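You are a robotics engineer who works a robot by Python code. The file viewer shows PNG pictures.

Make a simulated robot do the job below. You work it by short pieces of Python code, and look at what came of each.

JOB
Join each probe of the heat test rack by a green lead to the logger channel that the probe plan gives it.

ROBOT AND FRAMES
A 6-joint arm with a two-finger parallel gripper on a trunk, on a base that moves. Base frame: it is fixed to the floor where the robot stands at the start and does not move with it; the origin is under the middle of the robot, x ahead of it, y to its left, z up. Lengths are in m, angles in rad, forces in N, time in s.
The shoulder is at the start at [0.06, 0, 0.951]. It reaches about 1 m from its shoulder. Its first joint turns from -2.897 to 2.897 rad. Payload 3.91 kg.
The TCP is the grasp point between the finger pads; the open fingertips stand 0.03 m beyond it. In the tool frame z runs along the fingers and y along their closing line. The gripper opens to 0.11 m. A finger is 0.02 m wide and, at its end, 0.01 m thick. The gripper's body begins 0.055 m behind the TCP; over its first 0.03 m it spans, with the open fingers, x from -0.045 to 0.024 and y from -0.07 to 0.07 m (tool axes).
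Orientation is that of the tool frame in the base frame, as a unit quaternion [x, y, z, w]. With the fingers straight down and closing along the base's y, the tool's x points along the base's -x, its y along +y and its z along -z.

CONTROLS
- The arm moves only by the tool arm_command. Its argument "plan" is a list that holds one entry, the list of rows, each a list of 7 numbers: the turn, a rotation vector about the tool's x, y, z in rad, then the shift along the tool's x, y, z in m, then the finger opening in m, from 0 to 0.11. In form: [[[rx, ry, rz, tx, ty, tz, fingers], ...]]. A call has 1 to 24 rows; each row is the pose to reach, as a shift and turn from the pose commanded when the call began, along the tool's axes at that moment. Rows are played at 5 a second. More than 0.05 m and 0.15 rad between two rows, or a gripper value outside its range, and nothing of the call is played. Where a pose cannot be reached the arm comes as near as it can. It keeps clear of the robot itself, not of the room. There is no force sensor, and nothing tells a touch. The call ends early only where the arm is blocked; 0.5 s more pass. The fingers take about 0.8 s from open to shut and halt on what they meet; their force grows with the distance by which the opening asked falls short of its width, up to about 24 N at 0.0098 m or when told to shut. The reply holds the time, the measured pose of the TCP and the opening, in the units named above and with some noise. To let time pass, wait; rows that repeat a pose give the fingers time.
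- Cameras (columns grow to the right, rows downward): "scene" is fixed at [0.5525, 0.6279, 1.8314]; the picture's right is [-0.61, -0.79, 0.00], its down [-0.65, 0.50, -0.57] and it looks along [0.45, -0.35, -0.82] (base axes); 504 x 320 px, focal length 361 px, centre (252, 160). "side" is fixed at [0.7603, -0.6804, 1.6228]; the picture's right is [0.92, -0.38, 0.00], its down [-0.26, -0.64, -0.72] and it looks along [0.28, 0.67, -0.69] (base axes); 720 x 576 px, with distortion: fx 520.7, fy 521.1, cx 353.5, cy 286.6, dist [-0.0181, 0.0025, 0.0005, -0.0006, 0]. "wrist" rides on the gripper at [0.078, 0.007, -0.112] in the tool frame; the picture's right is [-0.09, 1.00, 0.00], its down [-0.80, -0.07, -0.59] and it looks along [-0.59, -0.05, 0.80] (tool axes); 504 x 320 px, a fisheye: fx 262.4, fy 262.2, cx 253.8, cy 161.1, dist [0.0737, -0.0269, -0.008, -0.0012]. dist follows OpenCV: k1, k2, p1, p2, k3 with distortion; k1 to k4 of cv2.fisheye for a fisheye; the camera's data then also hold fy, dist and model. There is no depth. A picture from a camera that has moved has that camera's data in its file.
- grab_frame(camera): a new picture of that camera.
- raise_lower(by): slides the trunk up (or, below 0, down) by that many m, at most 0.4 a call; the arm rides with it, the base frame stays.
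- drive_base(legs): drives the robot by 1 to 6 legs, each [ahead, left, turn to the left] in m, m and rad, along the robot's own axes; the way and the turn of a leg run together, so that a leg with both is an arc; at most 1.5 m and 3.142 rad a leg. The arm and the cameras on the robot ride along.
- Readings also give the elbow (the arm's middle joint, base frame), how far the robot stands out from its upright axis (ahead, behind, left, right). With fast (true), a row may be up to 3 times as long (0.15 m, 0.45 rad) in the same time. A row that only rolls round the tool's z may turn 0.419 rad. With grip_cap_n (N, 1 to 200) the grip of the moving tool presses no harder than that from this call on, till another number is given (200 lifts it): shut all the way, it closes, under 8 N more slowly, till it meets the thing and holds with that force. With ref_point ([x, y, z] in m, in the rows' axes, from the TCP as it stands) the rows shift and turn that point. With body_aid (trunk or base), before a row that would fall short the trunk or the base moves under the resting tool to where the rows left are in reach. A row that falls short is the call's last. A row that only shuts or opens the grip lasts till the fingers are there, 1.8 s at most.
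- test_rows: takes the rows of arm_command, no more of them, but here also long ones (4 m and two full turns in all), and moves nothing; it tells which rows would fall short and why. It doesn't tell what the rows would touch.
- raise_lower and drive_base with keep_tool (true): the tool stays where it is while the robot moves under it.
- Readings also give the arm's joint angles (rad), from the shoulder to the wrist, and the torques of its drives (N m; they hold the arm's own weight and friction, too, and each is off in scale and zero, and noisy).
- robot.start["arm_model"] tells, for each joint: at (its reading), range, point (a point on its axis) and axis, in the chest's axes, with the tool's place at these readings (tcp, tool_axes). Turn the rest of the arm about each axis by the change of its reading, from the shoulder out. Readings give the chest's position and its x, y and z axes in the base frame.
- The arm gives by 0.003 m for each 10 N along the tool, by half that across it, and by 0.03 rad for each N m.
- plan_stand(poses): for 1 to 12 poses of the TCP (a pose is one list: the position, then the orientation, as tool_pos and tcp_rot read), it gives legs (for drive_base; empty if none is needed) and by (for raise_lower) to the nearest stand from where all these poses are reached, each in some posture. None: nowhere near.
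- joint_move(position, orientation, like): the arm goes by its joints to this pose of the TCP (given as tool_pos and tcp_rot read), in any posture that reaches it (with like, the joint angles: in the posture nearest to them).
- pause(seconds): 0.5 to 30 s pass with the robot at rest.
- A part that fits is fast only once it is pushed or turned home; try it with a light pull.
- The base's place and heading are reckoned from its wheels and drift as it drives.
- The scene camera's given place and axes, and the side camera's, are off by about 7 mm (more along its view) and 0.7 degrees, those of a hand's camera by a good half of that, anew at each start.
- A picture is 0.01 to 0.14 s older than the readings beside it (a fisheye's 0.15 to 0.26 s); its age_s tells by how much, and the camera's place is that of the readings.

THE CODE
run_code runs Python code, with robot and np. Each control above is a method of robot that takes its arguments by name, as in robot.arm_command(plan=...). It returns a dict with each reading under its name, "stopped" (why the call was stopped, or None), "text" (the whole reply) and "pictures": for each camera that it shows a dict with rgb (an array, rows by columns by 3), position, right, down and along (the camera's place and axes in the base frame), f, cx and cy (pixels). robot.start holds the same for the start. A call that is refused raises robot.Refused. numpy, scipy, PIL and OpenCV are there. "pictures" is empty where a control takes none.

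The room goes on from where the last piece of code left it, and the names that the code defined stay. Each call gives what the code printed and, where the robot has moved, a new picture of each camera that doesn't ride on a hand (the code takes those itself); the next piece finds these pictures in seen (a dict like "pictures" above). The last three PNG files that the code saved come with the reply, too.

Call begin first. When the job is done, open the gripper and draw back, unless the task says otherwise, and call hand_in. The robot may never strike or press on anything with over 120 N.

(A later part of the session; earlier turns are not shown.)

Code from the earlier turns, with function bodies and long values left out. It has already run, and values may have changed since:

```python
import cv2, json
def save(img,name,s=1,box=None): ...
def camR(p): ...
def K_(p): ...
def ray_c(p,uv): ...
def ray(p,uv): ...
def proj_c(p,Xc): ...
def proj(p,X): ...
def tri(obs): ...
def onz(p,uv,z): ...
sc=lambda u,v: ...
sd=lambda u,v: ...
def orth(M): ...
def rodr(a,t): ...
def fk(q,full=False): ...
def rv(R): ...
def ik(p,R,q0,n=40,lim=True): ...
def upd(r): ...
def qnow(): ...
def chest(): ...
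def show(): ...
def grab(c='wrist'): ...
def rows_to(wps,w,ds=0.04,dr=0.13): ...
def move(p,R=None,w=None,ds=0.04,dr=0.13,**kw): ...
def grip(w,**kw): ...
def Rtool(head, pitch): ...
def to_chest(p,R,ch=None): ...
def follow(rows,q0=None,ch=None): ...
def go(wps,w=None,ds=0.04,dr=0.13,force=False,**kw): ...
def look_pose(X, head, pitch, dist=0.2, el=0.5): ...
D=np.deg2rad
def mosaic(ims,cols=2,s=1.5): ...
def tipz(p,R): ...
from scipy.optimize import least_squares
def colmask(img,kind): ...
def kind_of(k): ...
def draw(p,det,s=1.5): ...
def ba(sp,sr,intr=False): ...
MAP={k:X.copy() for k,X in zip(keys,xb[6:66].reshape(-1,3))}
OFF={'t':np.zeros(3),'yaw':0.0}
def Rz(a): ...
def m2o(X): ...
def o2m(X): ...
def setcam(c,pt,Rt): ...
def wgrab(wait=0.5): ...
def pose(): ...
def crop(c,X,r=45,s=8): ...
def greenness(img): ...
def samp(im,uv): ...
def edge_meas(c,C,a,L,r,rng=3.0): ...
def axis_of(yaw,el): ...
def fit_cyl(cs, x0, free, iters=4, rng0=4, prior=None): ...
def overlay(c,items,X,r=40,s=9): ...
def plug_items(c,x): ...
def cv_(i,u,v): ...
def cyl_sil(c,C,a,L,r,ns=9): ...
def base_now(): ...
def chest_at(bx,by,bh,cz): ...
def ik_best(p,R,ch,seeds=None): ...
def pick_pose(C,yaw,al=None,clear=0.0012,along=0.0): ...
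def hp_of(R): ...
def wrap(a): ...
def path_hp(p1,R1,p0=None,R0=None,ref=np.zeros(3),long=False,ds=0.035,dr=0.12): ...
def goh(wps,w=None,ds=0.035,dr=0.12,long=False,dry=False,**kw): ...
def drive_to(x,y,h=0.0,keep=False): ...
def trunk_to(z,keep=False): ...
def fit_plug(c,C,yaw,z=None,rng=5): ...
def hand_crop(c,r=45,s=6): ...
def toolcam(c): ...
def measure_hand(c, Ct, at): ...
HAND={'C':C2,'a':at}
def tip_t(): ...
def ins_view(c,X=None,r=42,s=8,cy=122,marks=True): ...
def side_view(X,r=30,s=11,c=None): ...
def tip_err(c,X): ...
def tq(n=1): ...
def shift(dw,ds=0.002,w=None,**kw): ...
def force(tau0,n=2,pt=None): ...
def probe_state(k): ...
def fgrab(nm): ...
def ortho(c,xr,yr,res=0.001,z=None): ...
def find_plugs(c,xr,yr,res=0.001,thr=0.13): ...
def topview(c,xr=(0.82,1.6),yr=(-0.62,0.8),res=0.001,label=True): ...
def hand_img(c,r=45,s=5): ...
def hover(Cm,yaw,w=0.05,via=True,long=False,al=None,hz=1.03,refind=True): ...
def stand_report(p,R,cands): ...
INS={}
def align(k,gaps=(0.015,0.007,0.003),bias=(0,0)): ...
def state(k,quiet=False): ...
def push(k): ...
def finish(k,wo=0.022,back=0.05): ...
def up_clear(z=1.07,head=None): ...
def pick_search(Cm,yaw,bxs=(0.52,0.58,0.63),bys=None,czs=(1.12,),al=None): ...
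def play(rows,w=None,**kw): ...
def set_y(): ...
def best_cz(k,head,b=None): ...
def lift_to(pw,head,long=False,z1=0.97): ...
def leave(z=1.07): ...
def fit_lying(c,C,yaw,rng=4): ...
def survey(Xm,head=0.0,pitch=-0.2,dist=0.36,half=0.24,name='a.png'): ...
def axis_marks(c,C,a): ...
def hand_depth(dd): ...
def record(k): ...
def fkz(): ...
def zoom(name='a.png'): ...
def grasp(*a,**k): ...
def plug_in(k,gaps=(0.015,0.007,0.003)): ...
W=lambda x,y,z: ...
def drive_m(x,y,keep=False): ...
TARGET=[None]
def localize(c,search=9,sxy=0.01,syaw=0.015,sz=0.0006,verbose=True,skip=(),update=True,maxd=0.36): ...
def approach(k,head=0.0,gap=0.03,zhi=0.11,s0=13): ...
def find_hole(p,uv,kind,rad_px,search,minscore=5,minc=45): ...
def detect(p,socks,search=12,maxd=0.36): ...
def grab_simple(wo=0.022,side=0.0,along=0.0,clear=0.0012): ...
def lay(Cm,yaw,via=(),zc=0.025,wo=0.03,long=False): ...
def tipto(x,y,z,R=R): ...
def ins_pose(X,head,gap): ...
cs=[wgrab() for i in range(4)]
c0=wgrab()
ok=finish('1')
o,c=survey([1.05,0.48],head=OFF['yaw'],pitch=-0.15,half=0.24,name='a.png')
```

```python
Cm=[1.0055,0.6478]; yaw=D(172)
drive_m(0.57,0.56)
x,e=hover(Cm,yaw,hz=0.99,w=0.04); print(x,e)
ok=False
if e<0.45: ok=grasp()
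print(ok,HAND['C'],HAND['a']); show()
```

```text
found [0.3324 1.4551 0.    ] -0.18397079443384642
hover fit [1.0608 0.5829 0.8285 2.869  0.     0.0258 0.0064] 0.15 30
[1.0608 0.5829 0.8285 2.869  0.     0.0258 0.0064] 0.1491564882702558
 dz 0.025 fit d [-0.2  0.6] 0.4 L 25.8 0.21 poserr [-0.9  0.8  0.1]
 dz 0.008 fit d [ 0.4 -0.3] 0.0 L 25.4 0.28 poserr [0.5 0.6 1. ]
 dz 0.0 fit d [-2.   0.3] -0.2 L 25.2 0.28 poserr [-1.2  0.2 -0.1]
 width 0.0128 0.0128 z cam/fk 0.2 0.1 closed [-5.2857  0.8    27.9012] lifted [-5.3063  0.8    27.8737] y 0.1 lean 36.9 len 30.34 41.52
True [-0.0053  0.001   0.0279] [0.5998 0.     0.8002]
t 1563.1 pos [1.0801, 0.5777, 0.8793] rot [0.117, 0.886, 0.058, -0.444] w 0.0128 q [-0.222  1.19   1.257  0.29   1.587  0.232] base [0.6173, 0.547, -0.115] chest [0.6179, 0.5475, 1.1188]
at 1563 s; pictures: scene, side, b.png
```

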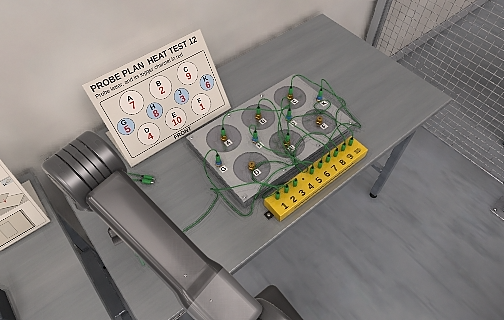

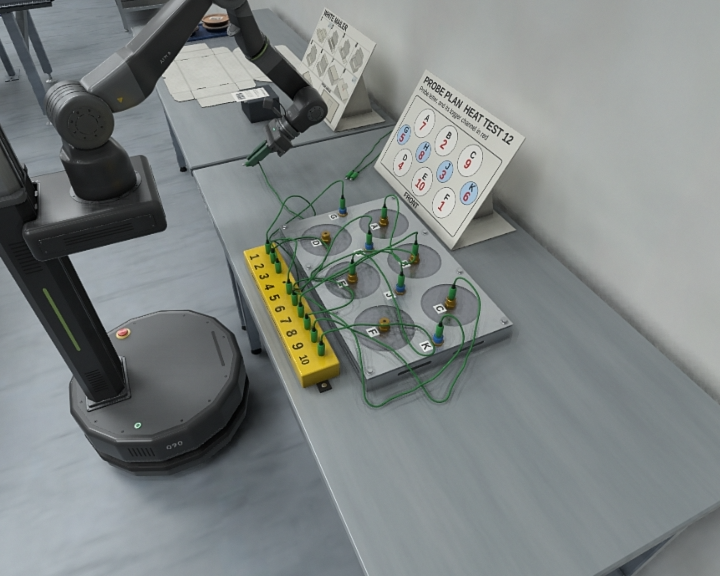

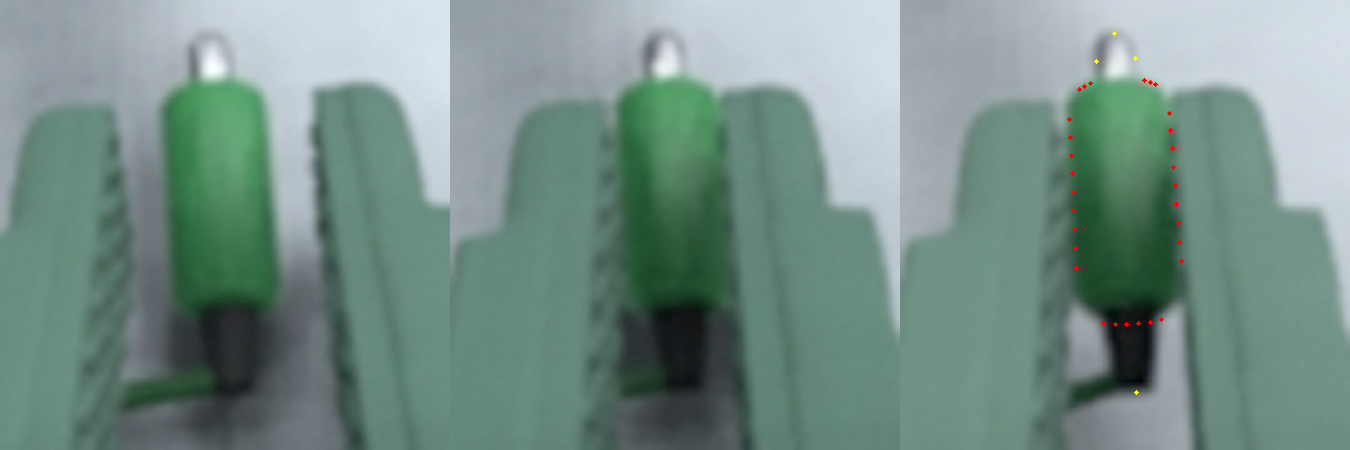

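```python
p1,R1=pose()
goh([(W(1.0,0.62,0.97),R1)])
goh([(W(1.02,0.46,1.16),Rtool(OFF['yaw'],0))])
goh([(W(1.02,0.34,1.30),Rtool(OFF['yaw'],0.3))])
show()
drive_m(0.48,0.15,True); show()
zoom('b.png')
```

```text
t 1569.1 pos [1.0375, 0.2731, 1.3005] rot [0.061, 0.987, -0.007, 0.15] w 0.0129 q [ 0.428  0.187  1.37   0.131  1.309 -0.438] base [0.6173, 0.547, -0.115] chest [0.6162, 0.5455, 1.1194]
t 1577.8 pos [1.0379, 0.273, 1.2999] rot [0.062, 0.987, -0.008, 0.151] w 0.0129 q [-0.552  0.347  1.232 -0.161  1.304  0.579] base [0.4741, 0.1538, -0.124] chest [0.4736, 0.1533, 1.1193]
at 1578 s; pictures: scene, side, b.png
```

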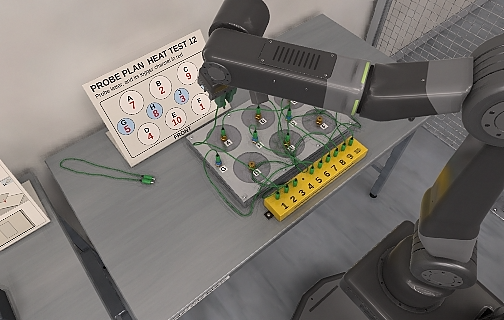

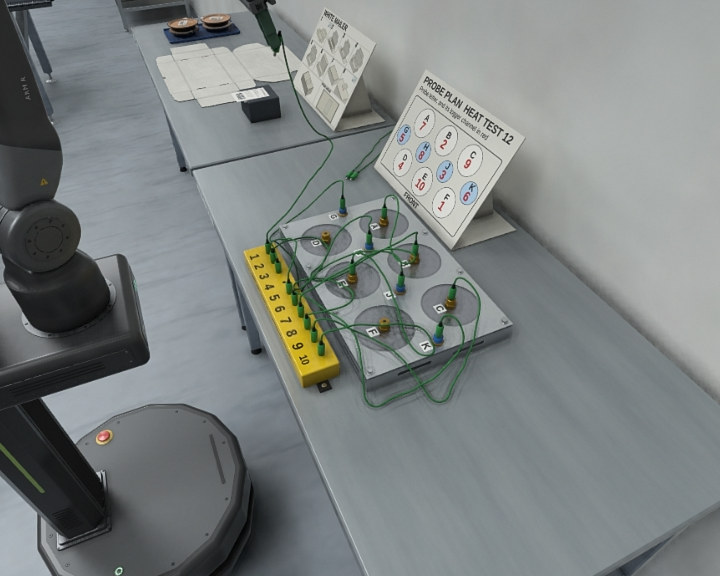

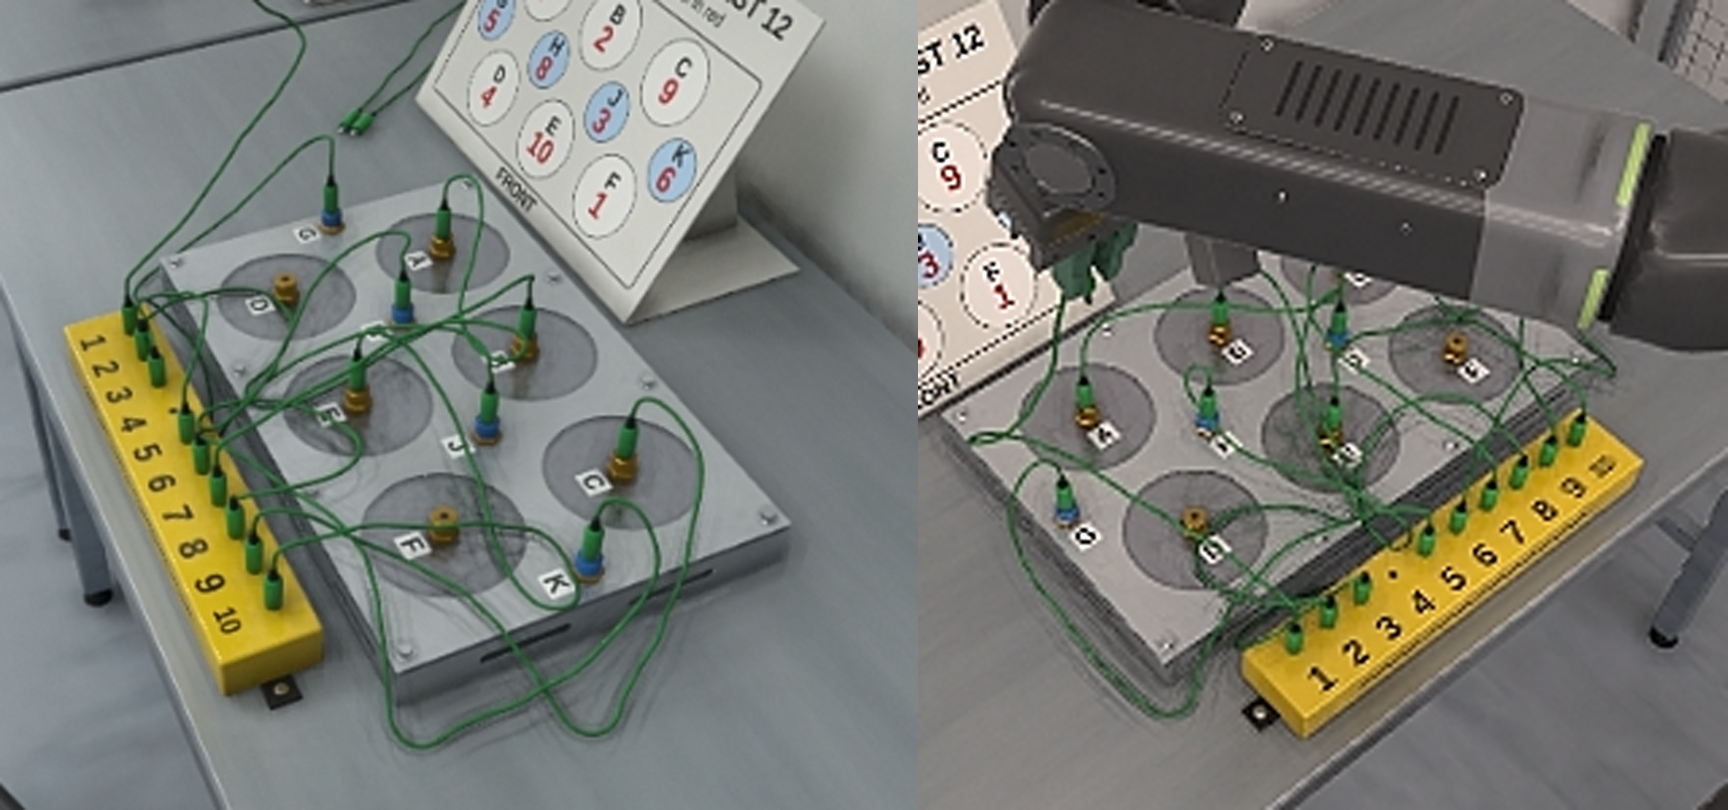

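```python
goh([(W(1.03,0.15,1.32),Rtool(OFF['yaw'],0.3)),(W(1.05,-0.08,1.21),Rtool(OFF['yaw'],0.3))])
drive_m(0.48,-0.10,True); show()
goh([(W(1.06,-0.14,1.10),Rtool(OFF['yaw'],0.3))])
b=best_cz('F',OFF['yaw']); print(b)
trunk_to(b[1],keep=True); show()
c=wgrab(); save(c['rgb'],'c.png',2)
zoom('b.png')
```

```text
t 1587.5 pos [1.0148, -0.1517, 1.2098] rot [0.063, 0.987, -0.008, 0.15] w 0.0129 q [-0.182  0.367  1.45  -0.061  1.026  0.211] base [0.4453, -0.0945, -0.119] chest [0.4456, -0.0984, 1.1197]
(np.float64(0.84), np.float64(0.8), array([-0.2253,  0.2645,  1.642 , -0.24  ,  0.6207,  0.3843]))
t 1594.3 pos [1.0167, -0.2074, 1.0997] rot [0.063, 0.987, -0.008, 0.15] w 0.0129 q [-0.061  0.346  0.885 -0.016  1.609  0.063] base [0.4453, -0.0945, -0.119] chest [0.4464, -0.0977, 0.8003]
at 1595 s; pictures: scene, side, c.png, b.png
```

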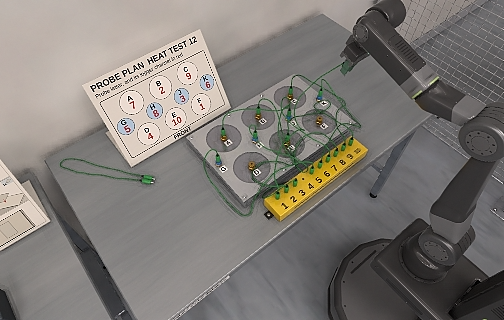

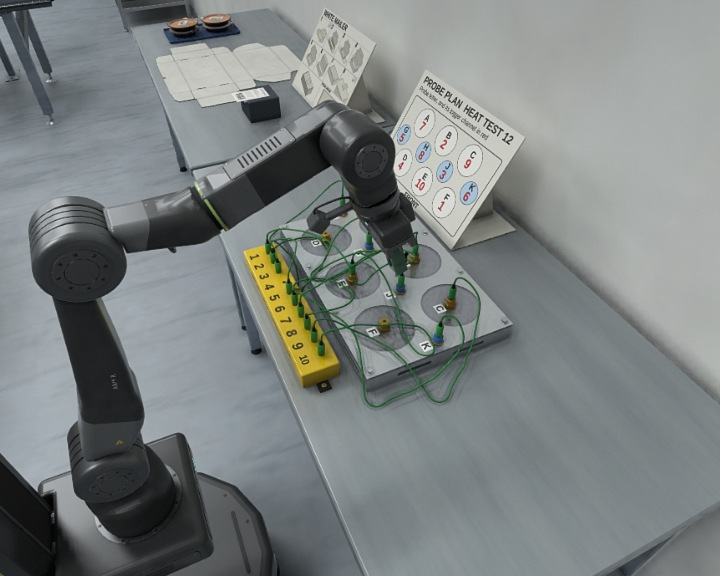

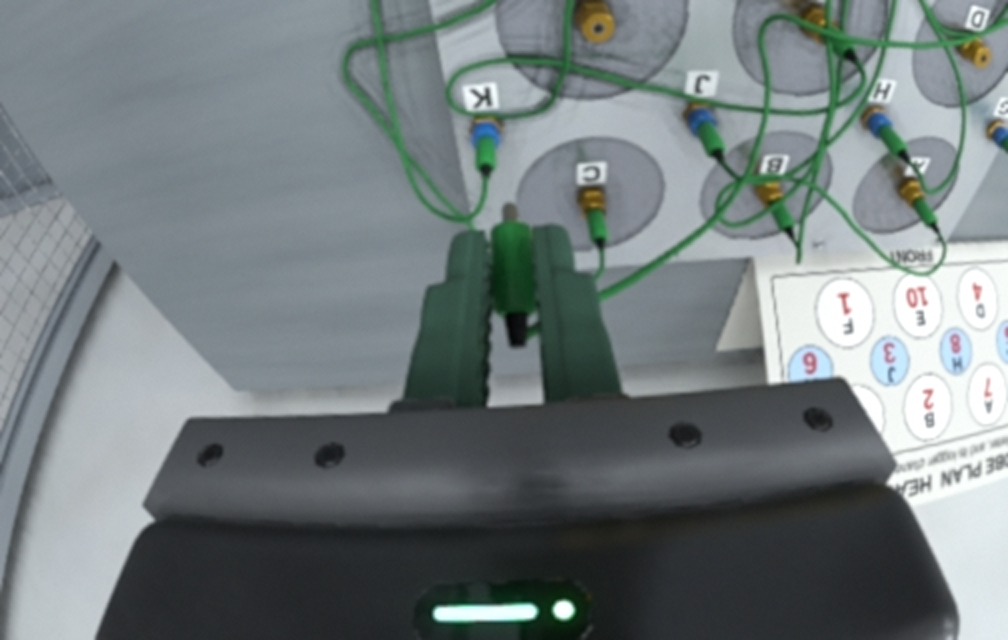

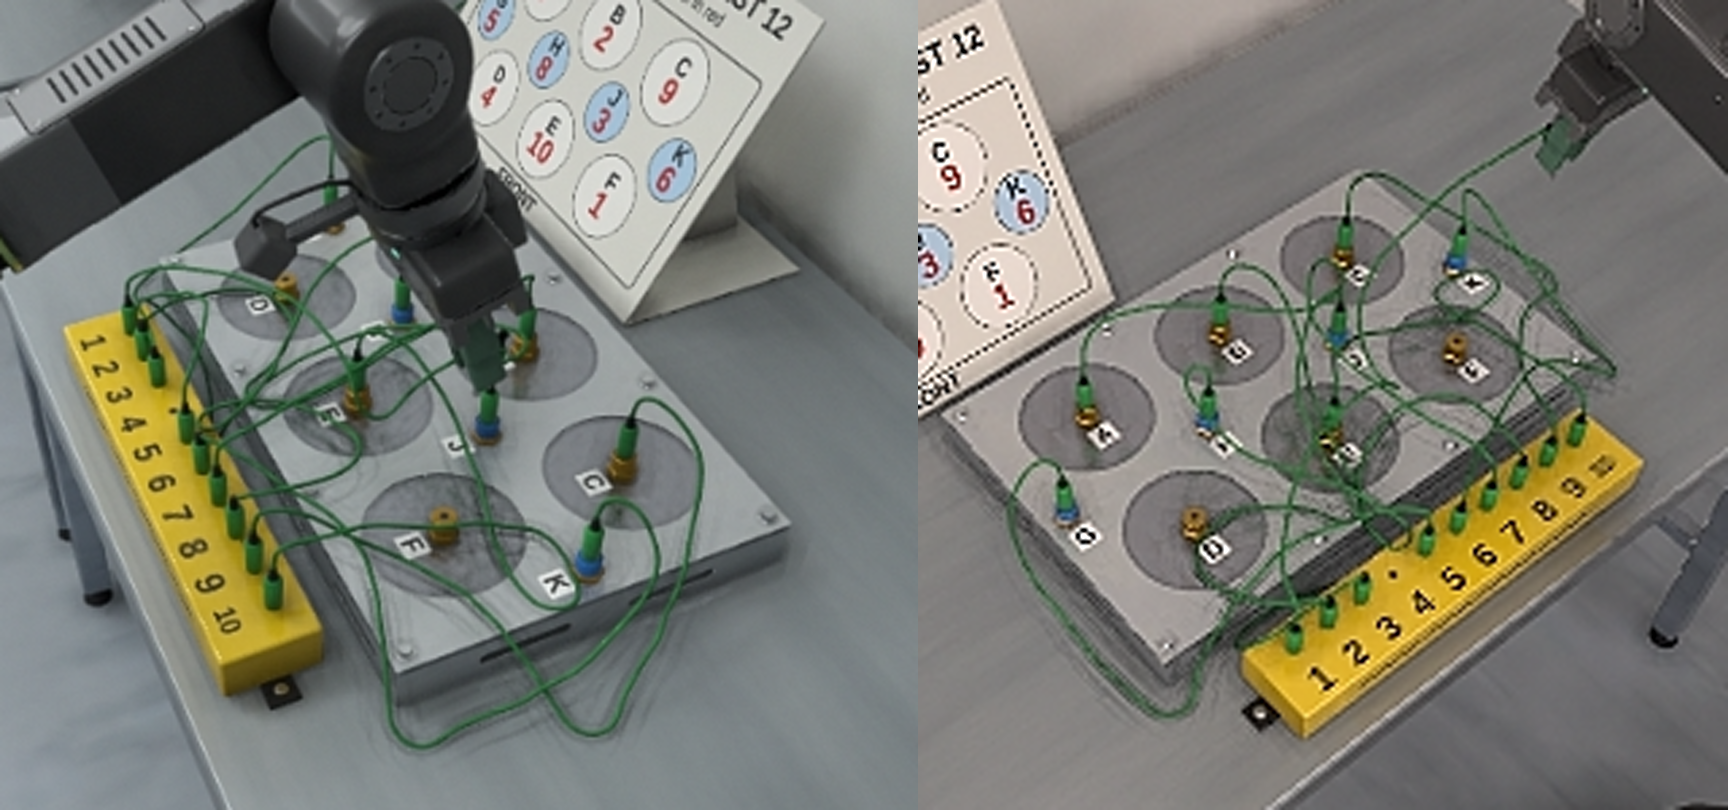

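```python
p,R=ins_pose(m2o(MAP['F']),OFF['yaw'],0.14); goh([(p,R)])
c=wgrab(); S_=localize(c,20,0.012,0.008); save(draw(c,c.get('det',{}),2),'a.png')
if S_ is not None and 'F' in c['det']:
    ok=approach('F',s0=8); print(ok)
show()
```

```text
no holes
t 1597.0 pos [1.0235, -0.1401, 1.0643] rot [0.058, 0.947, -0.021, 0.316] w 0.0129 q [-0.239  0.185  1.288 -0.169  1.045  0.278] base [0.4453, -0.0945, -0.119] chest [0.4462, -0.0975, 0.8003]
at 1597 s; pictures: scene, side, a.png
```

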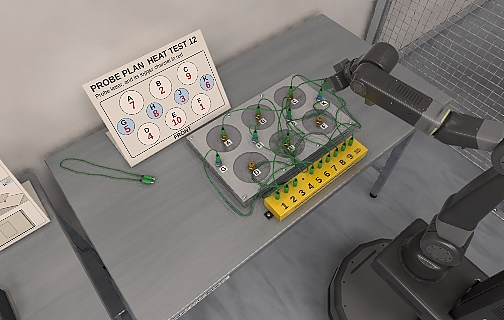

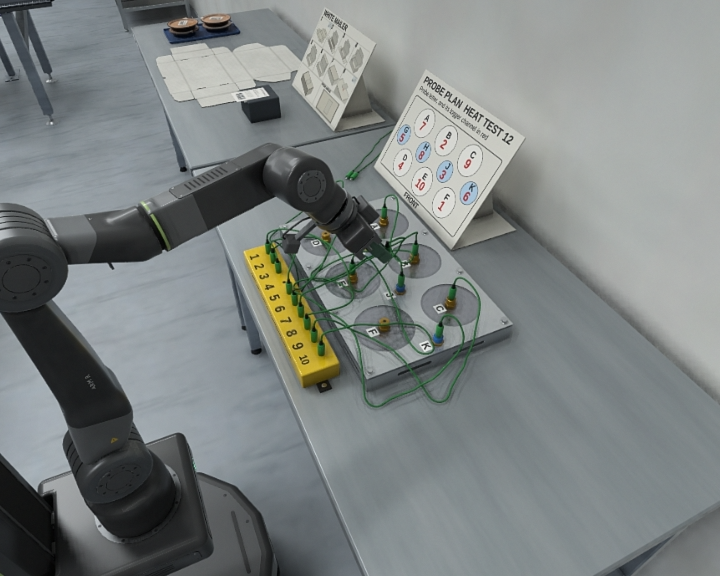

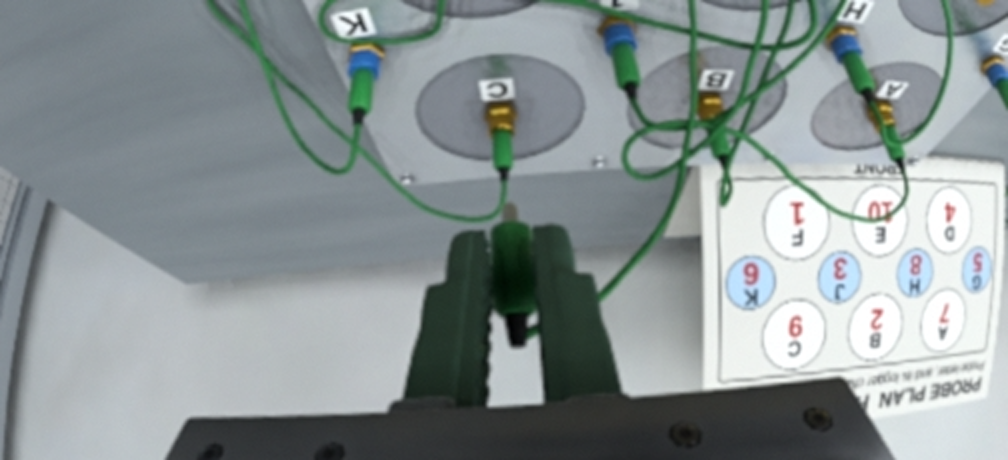

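```python
goh([(W(1.05,-0.06,1.07),Rtool(OFF['yaw'],0.15))])
c=wgrab(); S_=localize(c,20,0.012,0.008); save(draw(c,c.get('det',{}),2),'a.png')
if S_ is not None and 'F' in c['det']:
    ok=approach('F',s0=8,zhi=0.09); print(ok)
show()
```

```text
loc {'F': 0.01} d(mm,mrad) [ -3.1  -10.84   0.     0.     0.     0.  ]
loc {'F': 0.0} d(mm,mrad) [-0.06 -0.   -0.    0.    0.    0.  ]
loc {'F': 0.0} d(mm,mrad) [ 0.49 -0.57  0.03  0.    0.    0.  ]
approach F [-1.8 -1.5 31.2] q [-0.21  0.22  1.56 -0.19  0.74  0.31]
True
t 1602.8 pos [1.0214, -0.1509, 0.9532] rot [0.059, 0.947, -0.02, 0.315] w 0.0129 q [-0.211  0.222  1.56  -0.188  0.738  0.311] base [0.4453, -0.0945, -0.119] chest [0.4462, -0.0976, 0.8003]
at 1603 s; pictures: scene, side, a.png, c.png
```

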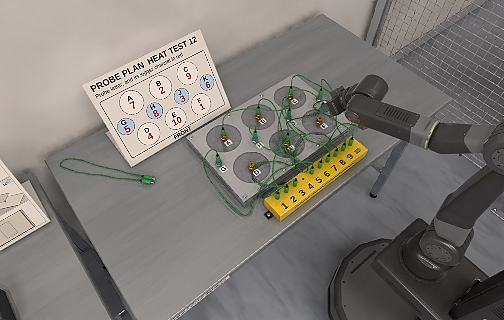

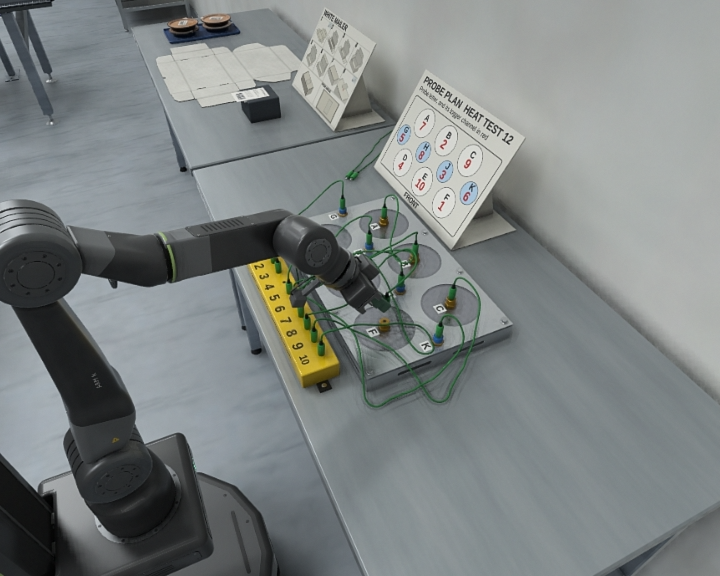

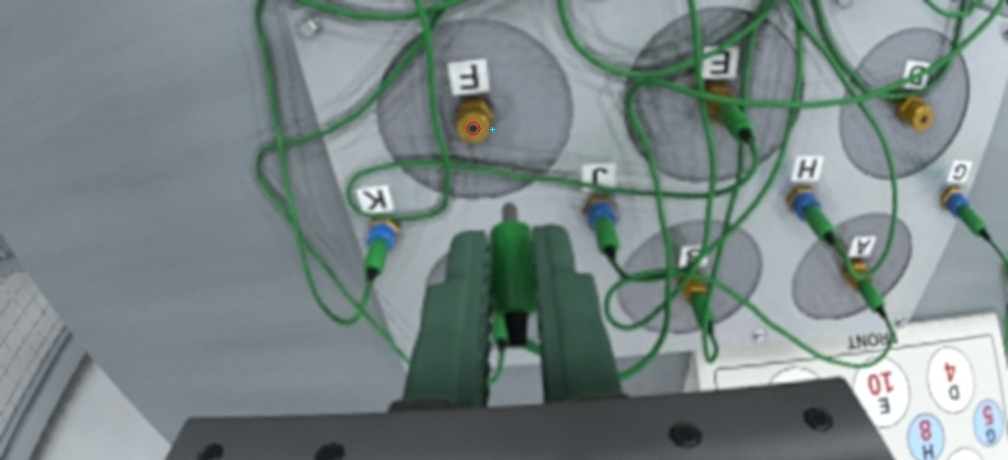

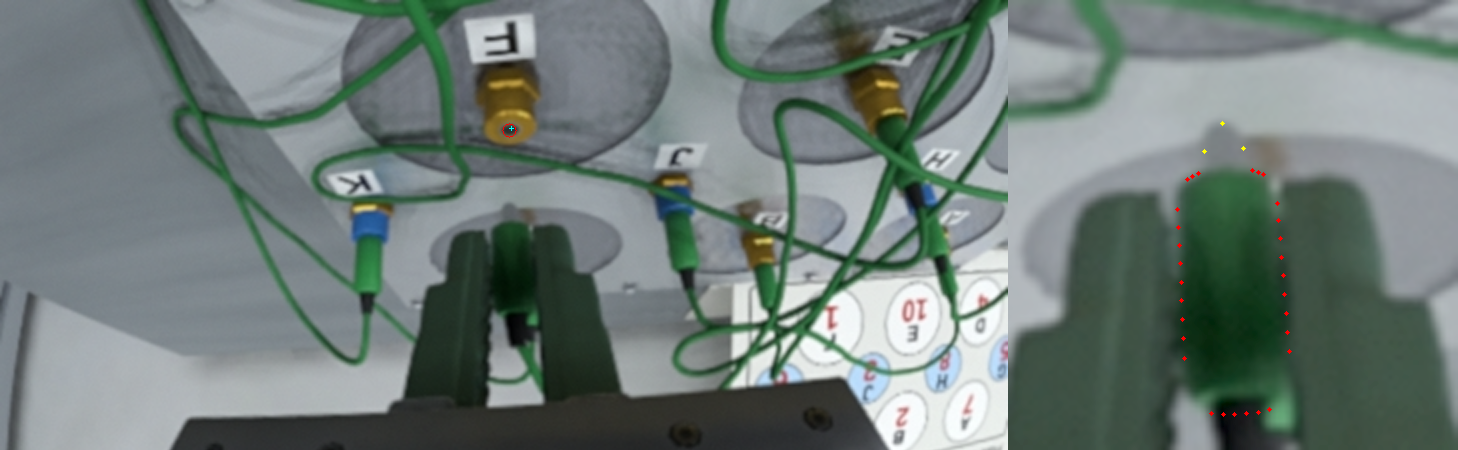

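```python
from scipy.ndimage import map_coordinates, gaussian_filter1d
def rim_rays(c,cen,r0,half=0.005,n=120,zd=0.862):
    im=c['rgb'].astype(float); g=im.mean(2); gr=im[...,1]-0.5*(im[...,0]+im[...,2]); ye=im[...,0]-im[...,2]
    rs=np.linspace(r0-half,r0+half,61); out=[]
    for th in np.linspace(0,2*np.pi,n,endpoint=False):
        P=np.c_[cen[0]+rs*np.cos(th),cen[1]+rs*np.sin(th),np.full(len(rs),zd)]
        uv=proj(c,P)
        if uv[:,0].min()<2 or uv[:,0].max()>501 or uv[:,1].min()<2 or uv[:,1].max()>185: continue
        if (abs(uv[:,0]-256)<60).any() and (uv[:,1]>108).any(): continue
        co=[uv[:,1],uv[:,0]]
        if map_coordinates(gr,co,order=1).max()>9 or map_coordinates(ye,co,order=1).max()>12: continue
        v=map_coordinates(g,co,order=3); lo,hi=v[:10].mean(),v[-10:].mean()
        if hi-lo<18 or v[:10].std()>5 or v[-10:].std()>5: continue
        f=np.clip((v-lo)/(hi-lo),-0.2,1.2); re=rs[-1]-np.trapezoid(f,rs) if hasattr(np,'trapezoid') else rs[-1]-np.trapz(f,rs)
        d=np.array([cen[0]+re*np.cos(th),cen[1]+re*np.sin(th),zd])-c['position']
        out.append((d/np.linalg.norm(d),re,th))
    return out
c=wgrab(); S_=localize(c,6,0.003,0.003)
for r0 in (0.056,0.058,0.06,0.062,0.064):
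    o=rim_rays(c,S_['F'],r0,0.007); print(r0,len(o),np.round(np.mean([q[1] for q in o]),4) if o else None, np.round(np.std([q[1] for q in o]),4) if o else None)
```

```text
loc {'F': 0.0} d(mm,mrad) [-0.1  -0.01 -0.    0.    0.    0.  ]
0.056 0 None None
0.058 50 0.0628 0.0009
0.06 45 0.0627 0.0007
0.062 52 0.0623 0.0008
0.064 46 0.0616 0.0008
at 1603 s; pictures: scene, side
```

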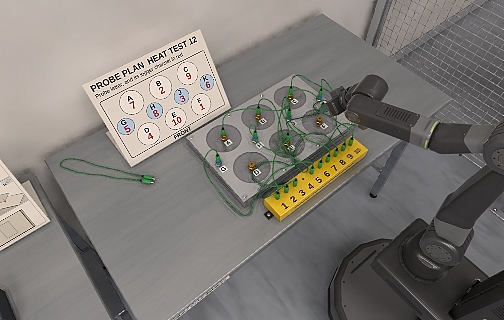

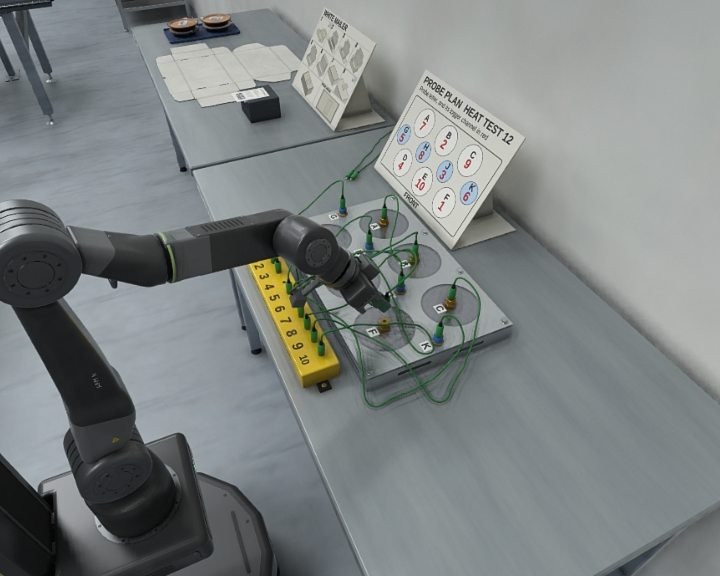

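```python
def rim_rays(c,cen,r0=0.062,half=0.005,n=150,zd=0.862):
    im=c['rgb'].astype(float); g=im.mean(2); gr=im[...,1]-0.5*(im[...,0]+im[...,2]); ye=im[...,0]-im[...,2]
    rs=np.linspace(r0-half,r0+half,81); out=[]
    for th in np.linspace(0,2*np.pi,n,endpoint=False):
        P=np.c_[cen[0]+rs*np.cos(th),cen[1]+rs*np.sin(th),np.full(len(rs),zd)]
        uv=proj(c,P)
        if uv[:,0].min()<2 or uv[:,0].max()>501 or uv[:,1].min()<2 or uv[:,1].max()>185: continue
        if (abs(uv[:,0]-256)<60).any() and (uv[:,1]>108).any(): continue
        co=[uv[:,1],uv[:,0]]
        if map_coordinates(gr,co,order=1).max()>9 or map_coordinates(ye,co,order=1).max()>12: continue
        v=map_coordinates(g,co,order=3); dv=gaussian_filter1d(v,4,order=1,mode='nearest'); i=int(dv.argmax())
        if i<8 or i>72 or v[-10:].mean()-v[:i].min()<20: continue
        off=0.5*(dv[i-1]-dv[i+1])/(dv[i-1]-2*dv[i]+dv[i+1]); re=rs[i]+off*(rs[1]-rs[0])
        d=np.array([cen[0]+re*np.cos(th),cen[1]+re*np.sin(th),zd])-c['position']
        out.append(d/np.linalg.norm(d))
    return np.array(out)
def rim_obs(c,k):
    S_=localize(c,6,0.003,0.003,verbose=False)
    if S_ is None or k not in c['det']: return None
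    return dict(c=c,X=S_[k],uv=np.array(c['det'][k][0]),rays=rim_rays(c,S_[k]))
def rim_res(o,X,r,dz,dxy=(0,0)):
    c=o['c']; d=o['rays']; t=(X[2]-dz-c['position'][2])/d[:,2]; P=c['position']+d*t[:,None]
    return np.r_[(np.hypot(P[:,0]-X[0]-dxy[0],P[:,1]-X[1]-dxy[1])-r)/0.0003,(proj(c,X)[0]-o['uv'])/0.1]
OBS=[]
for g,dx in [(0.06,0),(0.05,-0.02),(0.045,0.0),(0.035,-0.015),(0.03,0.0),(0.022,-0.006),(0.015,0)]:
    p,R=ins_pose(m2o(MAP['F'])+[dx,0,0],OFF['yaw'],g); goh([(p,R)],ds=0.012)
    o=rim_obs(wgrab(),'F')
    if o: o['fk']=o['c']['tool'][0][2]-fkz(); OBS.append(o); print(g,len(o['rays']),round(o['fk']*1e3,2))
def allres(x):
    out=[]
    for i,o in enumerate(OBS):
        X=o['X']+x[2+3*i:5+3*i]; out+= [rim_res(o,X,0.062+x[0],0.0187+x[1]),[(X[2]-0.8807)/0.0007]]
    return np.concatenate(out+[[x[1]/0.001]])
s=least_squares(allres,np.zeros(2+3*len(OBS)),loss='soft_l1',f_scale=1.5,x_scale=1e-3)
print('r',0.062+s.x[0],'dz',0.0187+s.x[1],'rms',np.sqrt(np.mean(s.fun**2)))
for i,o in enumerate(OBS):
    X=o['X']+s.x[2+3*i:5+3*i]; print(np.round(X*1e3,2),np.round(s.x[2+3*i:5+3*i]*1e3,2),'tip',np.round(tip_err(o['c'],X)*1e3,2))
RIM=(0.062+s.x[0],0.0187+s.x[1])
o=OBS[-1]; im=cv2.resize(o['c']['rgb'],None,fx=3,fy=3,interpolation=cv2.INTER_CUBIC)
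for uv in proj(o['c'],o['c']['position']+o['rays']*0.2): cv2.circle(im,(int(uv[0]*3+1.5),int(uv[1]*3+1.5)),1,(255,0,0),-1)
save(im[:640],'c.png')
```

```text
0.06 59 -1.03
0.05 80 -1.6
0.045 68 -1.89
0.035 84 -1.25
0.03 80 -1.15
0.022 84 -0.75
0.015 77 -2.41
r 0.06051000321777195 dz 0.018308145717076656 rms 0.6026308335195898
[1041.41 -150.24  881.18] [-0.69  0.16  0.54] tip [ 1.72  1.03 57.66]
[1041.43 -150.33  880.82] [-0.2   0.16  0.14] tip [-19.15  -0.03  49.76]
[1040.9  -149.52  880.47] [ 0.31  0.15 -0.17] tip [-0.41  0.43 44.5 ]
[1042.13 -150.15  880.89] [-0.08  0.22  0.09] tip [-15.15  -0.01  34.87]
[1042.48 -150.45  880.82] [0.06 0.04 0.11] tip [ 0.34 -0.32 30.1 ]
[1041.94 -149.66  880.98] [-0.5   0.2   0.28] tip [-6.56  0.02 22.45]
[1042.08 -150.35  880.15] [ 0.74 -0.09 -0.49] tip [ 1.35 -0.27 15.24]
at 1612 s; pictures: scene, side, c.png
```

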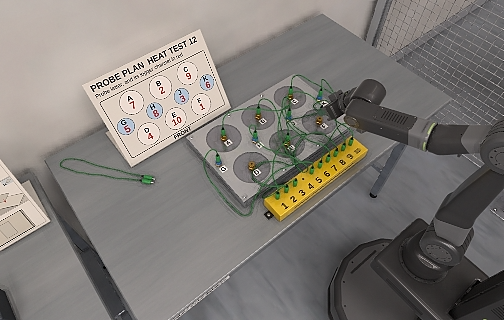

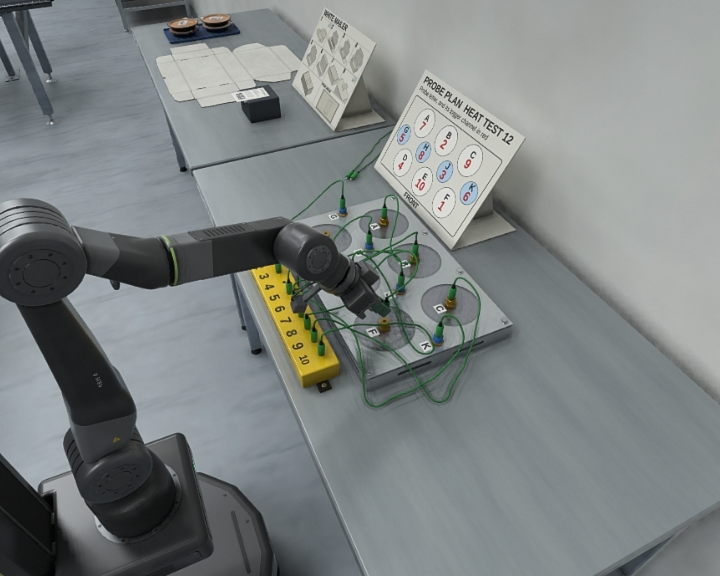

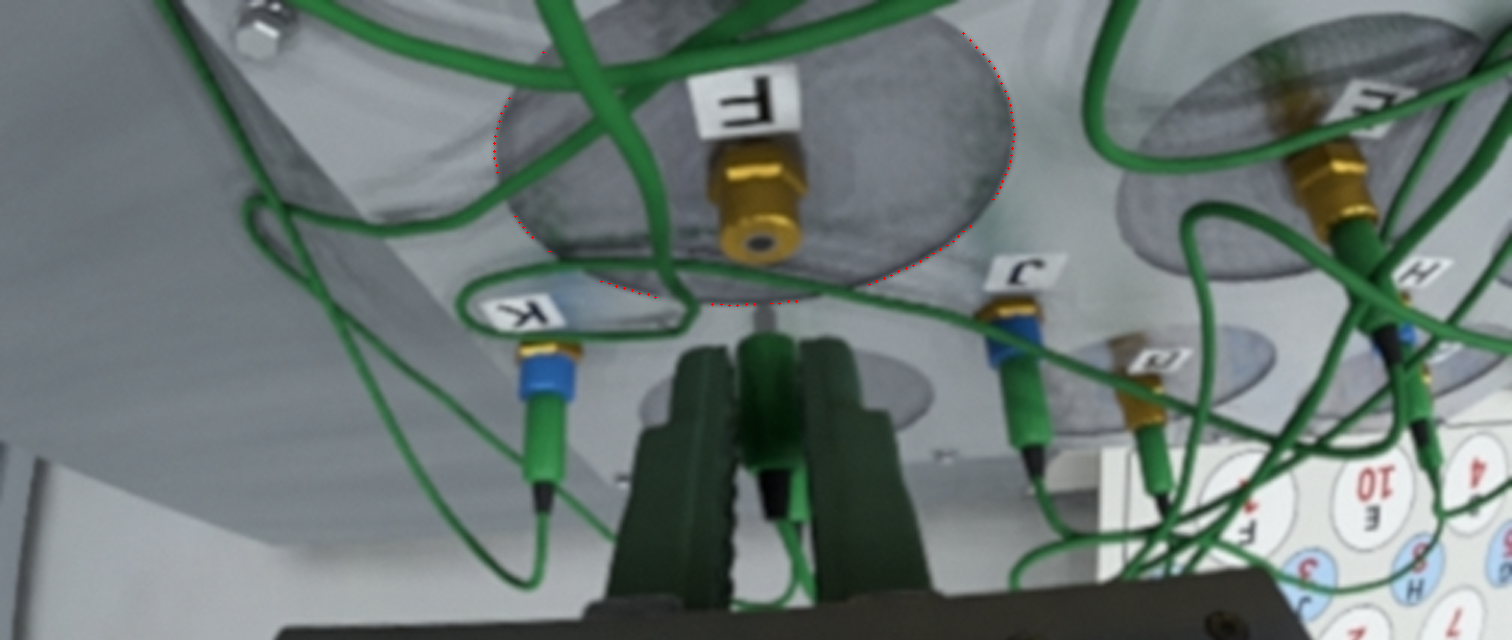

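```python
def rimloc(c,k,X0,hole=True):
    uv=None
    if hole:
        S_=localize(c,5,0.003,0.003,verbose=False)
        if S_ is not None and k in c['det']: uv=np.array(c['det'][k][0]); X0=S_[k]
    X=np.array(X0)
    for it in range(2):
        rays=rim_rays(c,X,RIM[0],zd=X[2]-RIM[1])
        if len(rays)<20: return X,uv is not None,0
        o=dict(c=c,rays=rays,uv=uv if uv is not None else np.zeros(2))
        def res(x):
            r=rim_res(o,X+x,*RIM)
            return np.r_[r if uv is not None else r[:-2],(X+x-X0)/0.002]
        X=X+least_squares(res,np.zeros(3),loss='soft_l1',f_scale=1.5,x_scale=1e-3).x
    return X,uv is not None,len(rays)
_state=state
def state(k,quiet=False):
    if k not in ('D','F'): return _state(k,quiet)
    c=wgrab(); X,h,n=rimloc(c,k,INS['S'][k],hole=False); e=tip_err(c,X); F=force(INS['tau0'])
    if not quiet: print('  tip',np.round(e*1e3,2),'F',np.round(F,1),'rim',n)
    INS['last']=(c,X); return c,X,e,F
def align_rim(k,gaps=(0.007,0.003)):
    c=wgrab(); X,h,n=rimloc(c,k,m2o(MAP[k]))
    gaps=list(gaps)+[0.003]*3
    for i,g in enumerate(gaps):
        e=tip_err(c,X)
        if i>=len(gaps)-3 and h and np.hypot(e[0],e[1])<0.0009: break
        if g>0.005: goh([ins_pose(X,hp_of(c['tool'][1])[0],g)],ds=0.008)
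        else: shift([-e[0],-e[1],g-e[2]])
        c=wgrab(); X,h,n=rimloc(c,k,X); print(' gap',g,'tip',np.round(tip_err(c,X)*1e3,2),h,n)
    INS.update(c=c,S={k:X},k=k,bias=(0,0)); e=tip_err(c,X)
    return h and np.hypot(e[0],e[1])<0.0014
ok=align_rim('F'); print(ok)
if ok:
    ok=push('F'); print(ok)
    if ok: ok=finish('F'); print(ok)
show()
```

```text
gap 0.007 tip [0.55 0.47 6.15] True 64
 gap 0.003 tip [-0.55 -0.1   3.59] True 63
True
  tip [ 0.4  -0.02 -0.72] F [-0.5 -0.4  0.8] rim 62
  tip [ 0.53 -0.15 -2.77] F [-0.4  0.3  4. ] rim 60
  tip [ 0.58 -0.08 -3.9 ] F [-1.  -1.7  5.6] rim 61
  tip [ 0.54 -0.13 -5.35] F [-0.5 -2.8  9.5] rim 57
  tip [ 0.13  0.12 -9.3 ] F [ 1.1 -2.5  7.2] rim 54
  tip [ 0.09  0.17 -9.95] F [ 0.5 -2.2 11.5] rim 50
  tip [  0.15   0.15 -10.18] F [-0.4 -3.9 15. ] rim 51
True
  tip [ -0.03   0.21 -10.18] F [-0.6 -1.5  5. ] rim 52
  tip [ -0.19   0.3  -10.1 ] F [-2.5  1.9 -1.4] rim 53
  tip [ -0.12   0.27 -10.07] F [-2.9  2.6 -3.4] rim 55
  pull test -3.4 N, rose 0.11 mm -> True
  tip [  0.11   0.27 -10.03] F [-1.7 -1.3 11.6] rim 55
True
t 1638.1 pos [0.9928, -0.1457, 0.9662] rot [0.06, 0.946, -0.02, 0.318] w 0.0214 q [-0.234  0.145  1.613 -0.213  0.759  0.347] base [0.4453, -0.0945, -0.119] chest [0.4463, -0.0989, 0.8005]
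at 1638 s; pictures: scene, side, a.png
```

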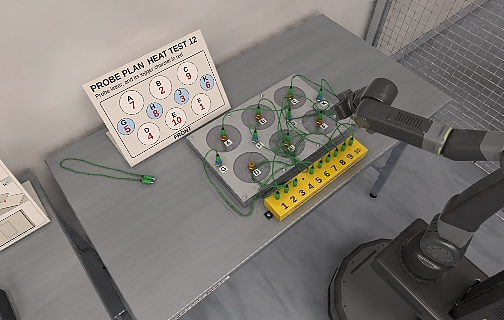

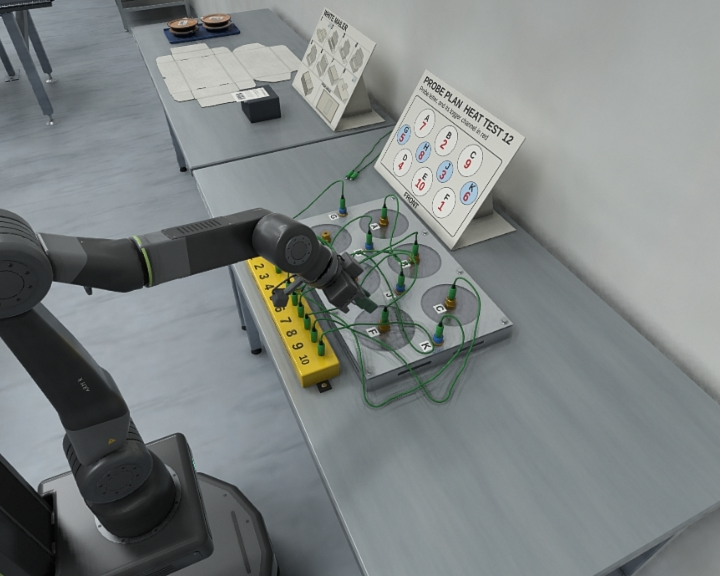

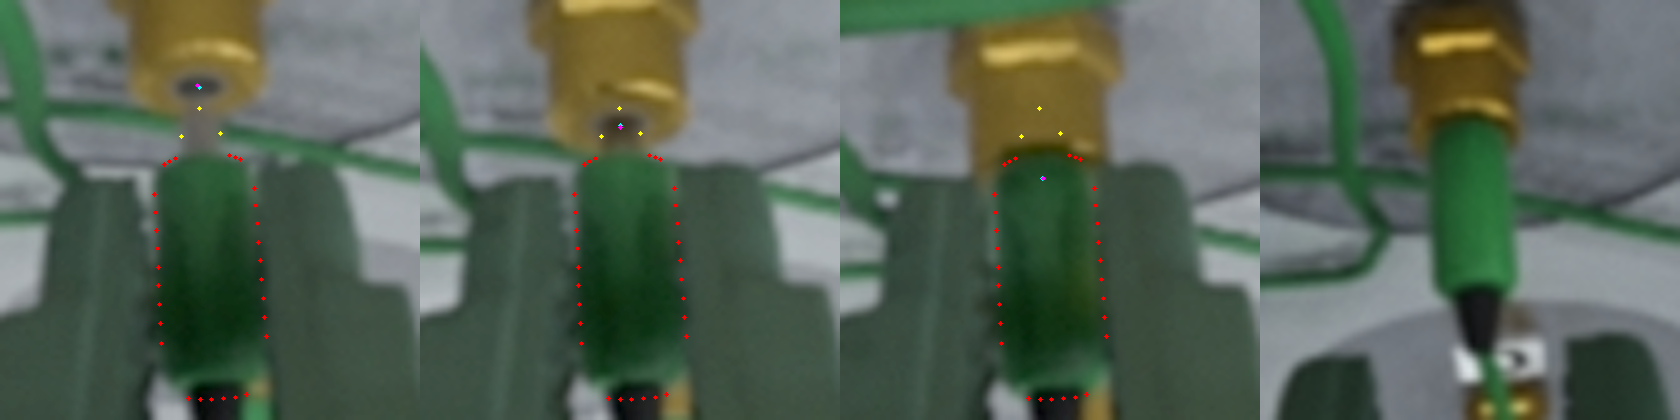

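```python
record('F'); leave(1.12); trunk_to(1.12,keep=True); TARGET[0]=None
drive_m(0.48,0.15)
o,c=survey([1.02,0.16],head=OFF['yaw'],pitch=-0.3,half=0.18,name='c.png')
S_=localize(c,16,0.01,0.006,maxd=0.45)
save(draw(c,c.get('det',{}),2),'b.png')
p,R=pose(); goh([(np.array([p[0],p[1],1.12]),Rtool(OFF['yaw'],0))],w=0.04)
drive_m(0.63,0.5); show()
o,c=survey([1.25,0.56],head=OFF['yaw'],pitch=0.0,half=0.2,name='a.png')
print(o); show()
```

```text
rec ('F', array([-0.0053,  0.001 ,  0.0279]), np.float64(30.320809868055928), np.float64(41.50769377235497), array([  0.1108,   0.268 , -10.0321]))
0 [1.1892 0.1596] 174 225
1 [ 1.1891 -0.0235] 126 243
2 [1.0976 0.0705] -73 357
3 [0.9391 0.0129] -128 294
4 [ 0.938  -0.0281] 76 369
5 [0.9361 0.0913] -131 264
loc {'D': 0.34, '4': 0.11} d(mm,mrad) [  5.32   1.2   -0.23   0.02   0.02 -11.69]
t 1653.3 pos [1.2296, 0.4219, 1.1203] rot [0.067, 0.998, -0.002, 0.0] w 0.0405 q [-0.143  0.552  1.412 -0.003  1.176  0.15 ] base [0.6731, 0.487, -0.131] chest [0.6723, 0.4868, 1.1179]
[]
t 1654.8 pos [1.2525, 0.4505, 1.0563] rot [0.067, 0.998, 0.001, 0.0] w 0.1096 q [-0.197  0.674  1.419  0.002  1.047  0.204] base [0.6732, 0.4871, -0.131] chest [0.6725, 0.4869, 1.1179]
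at 1655 s; pictures: scene, side, c.png, b.png, a.png
```

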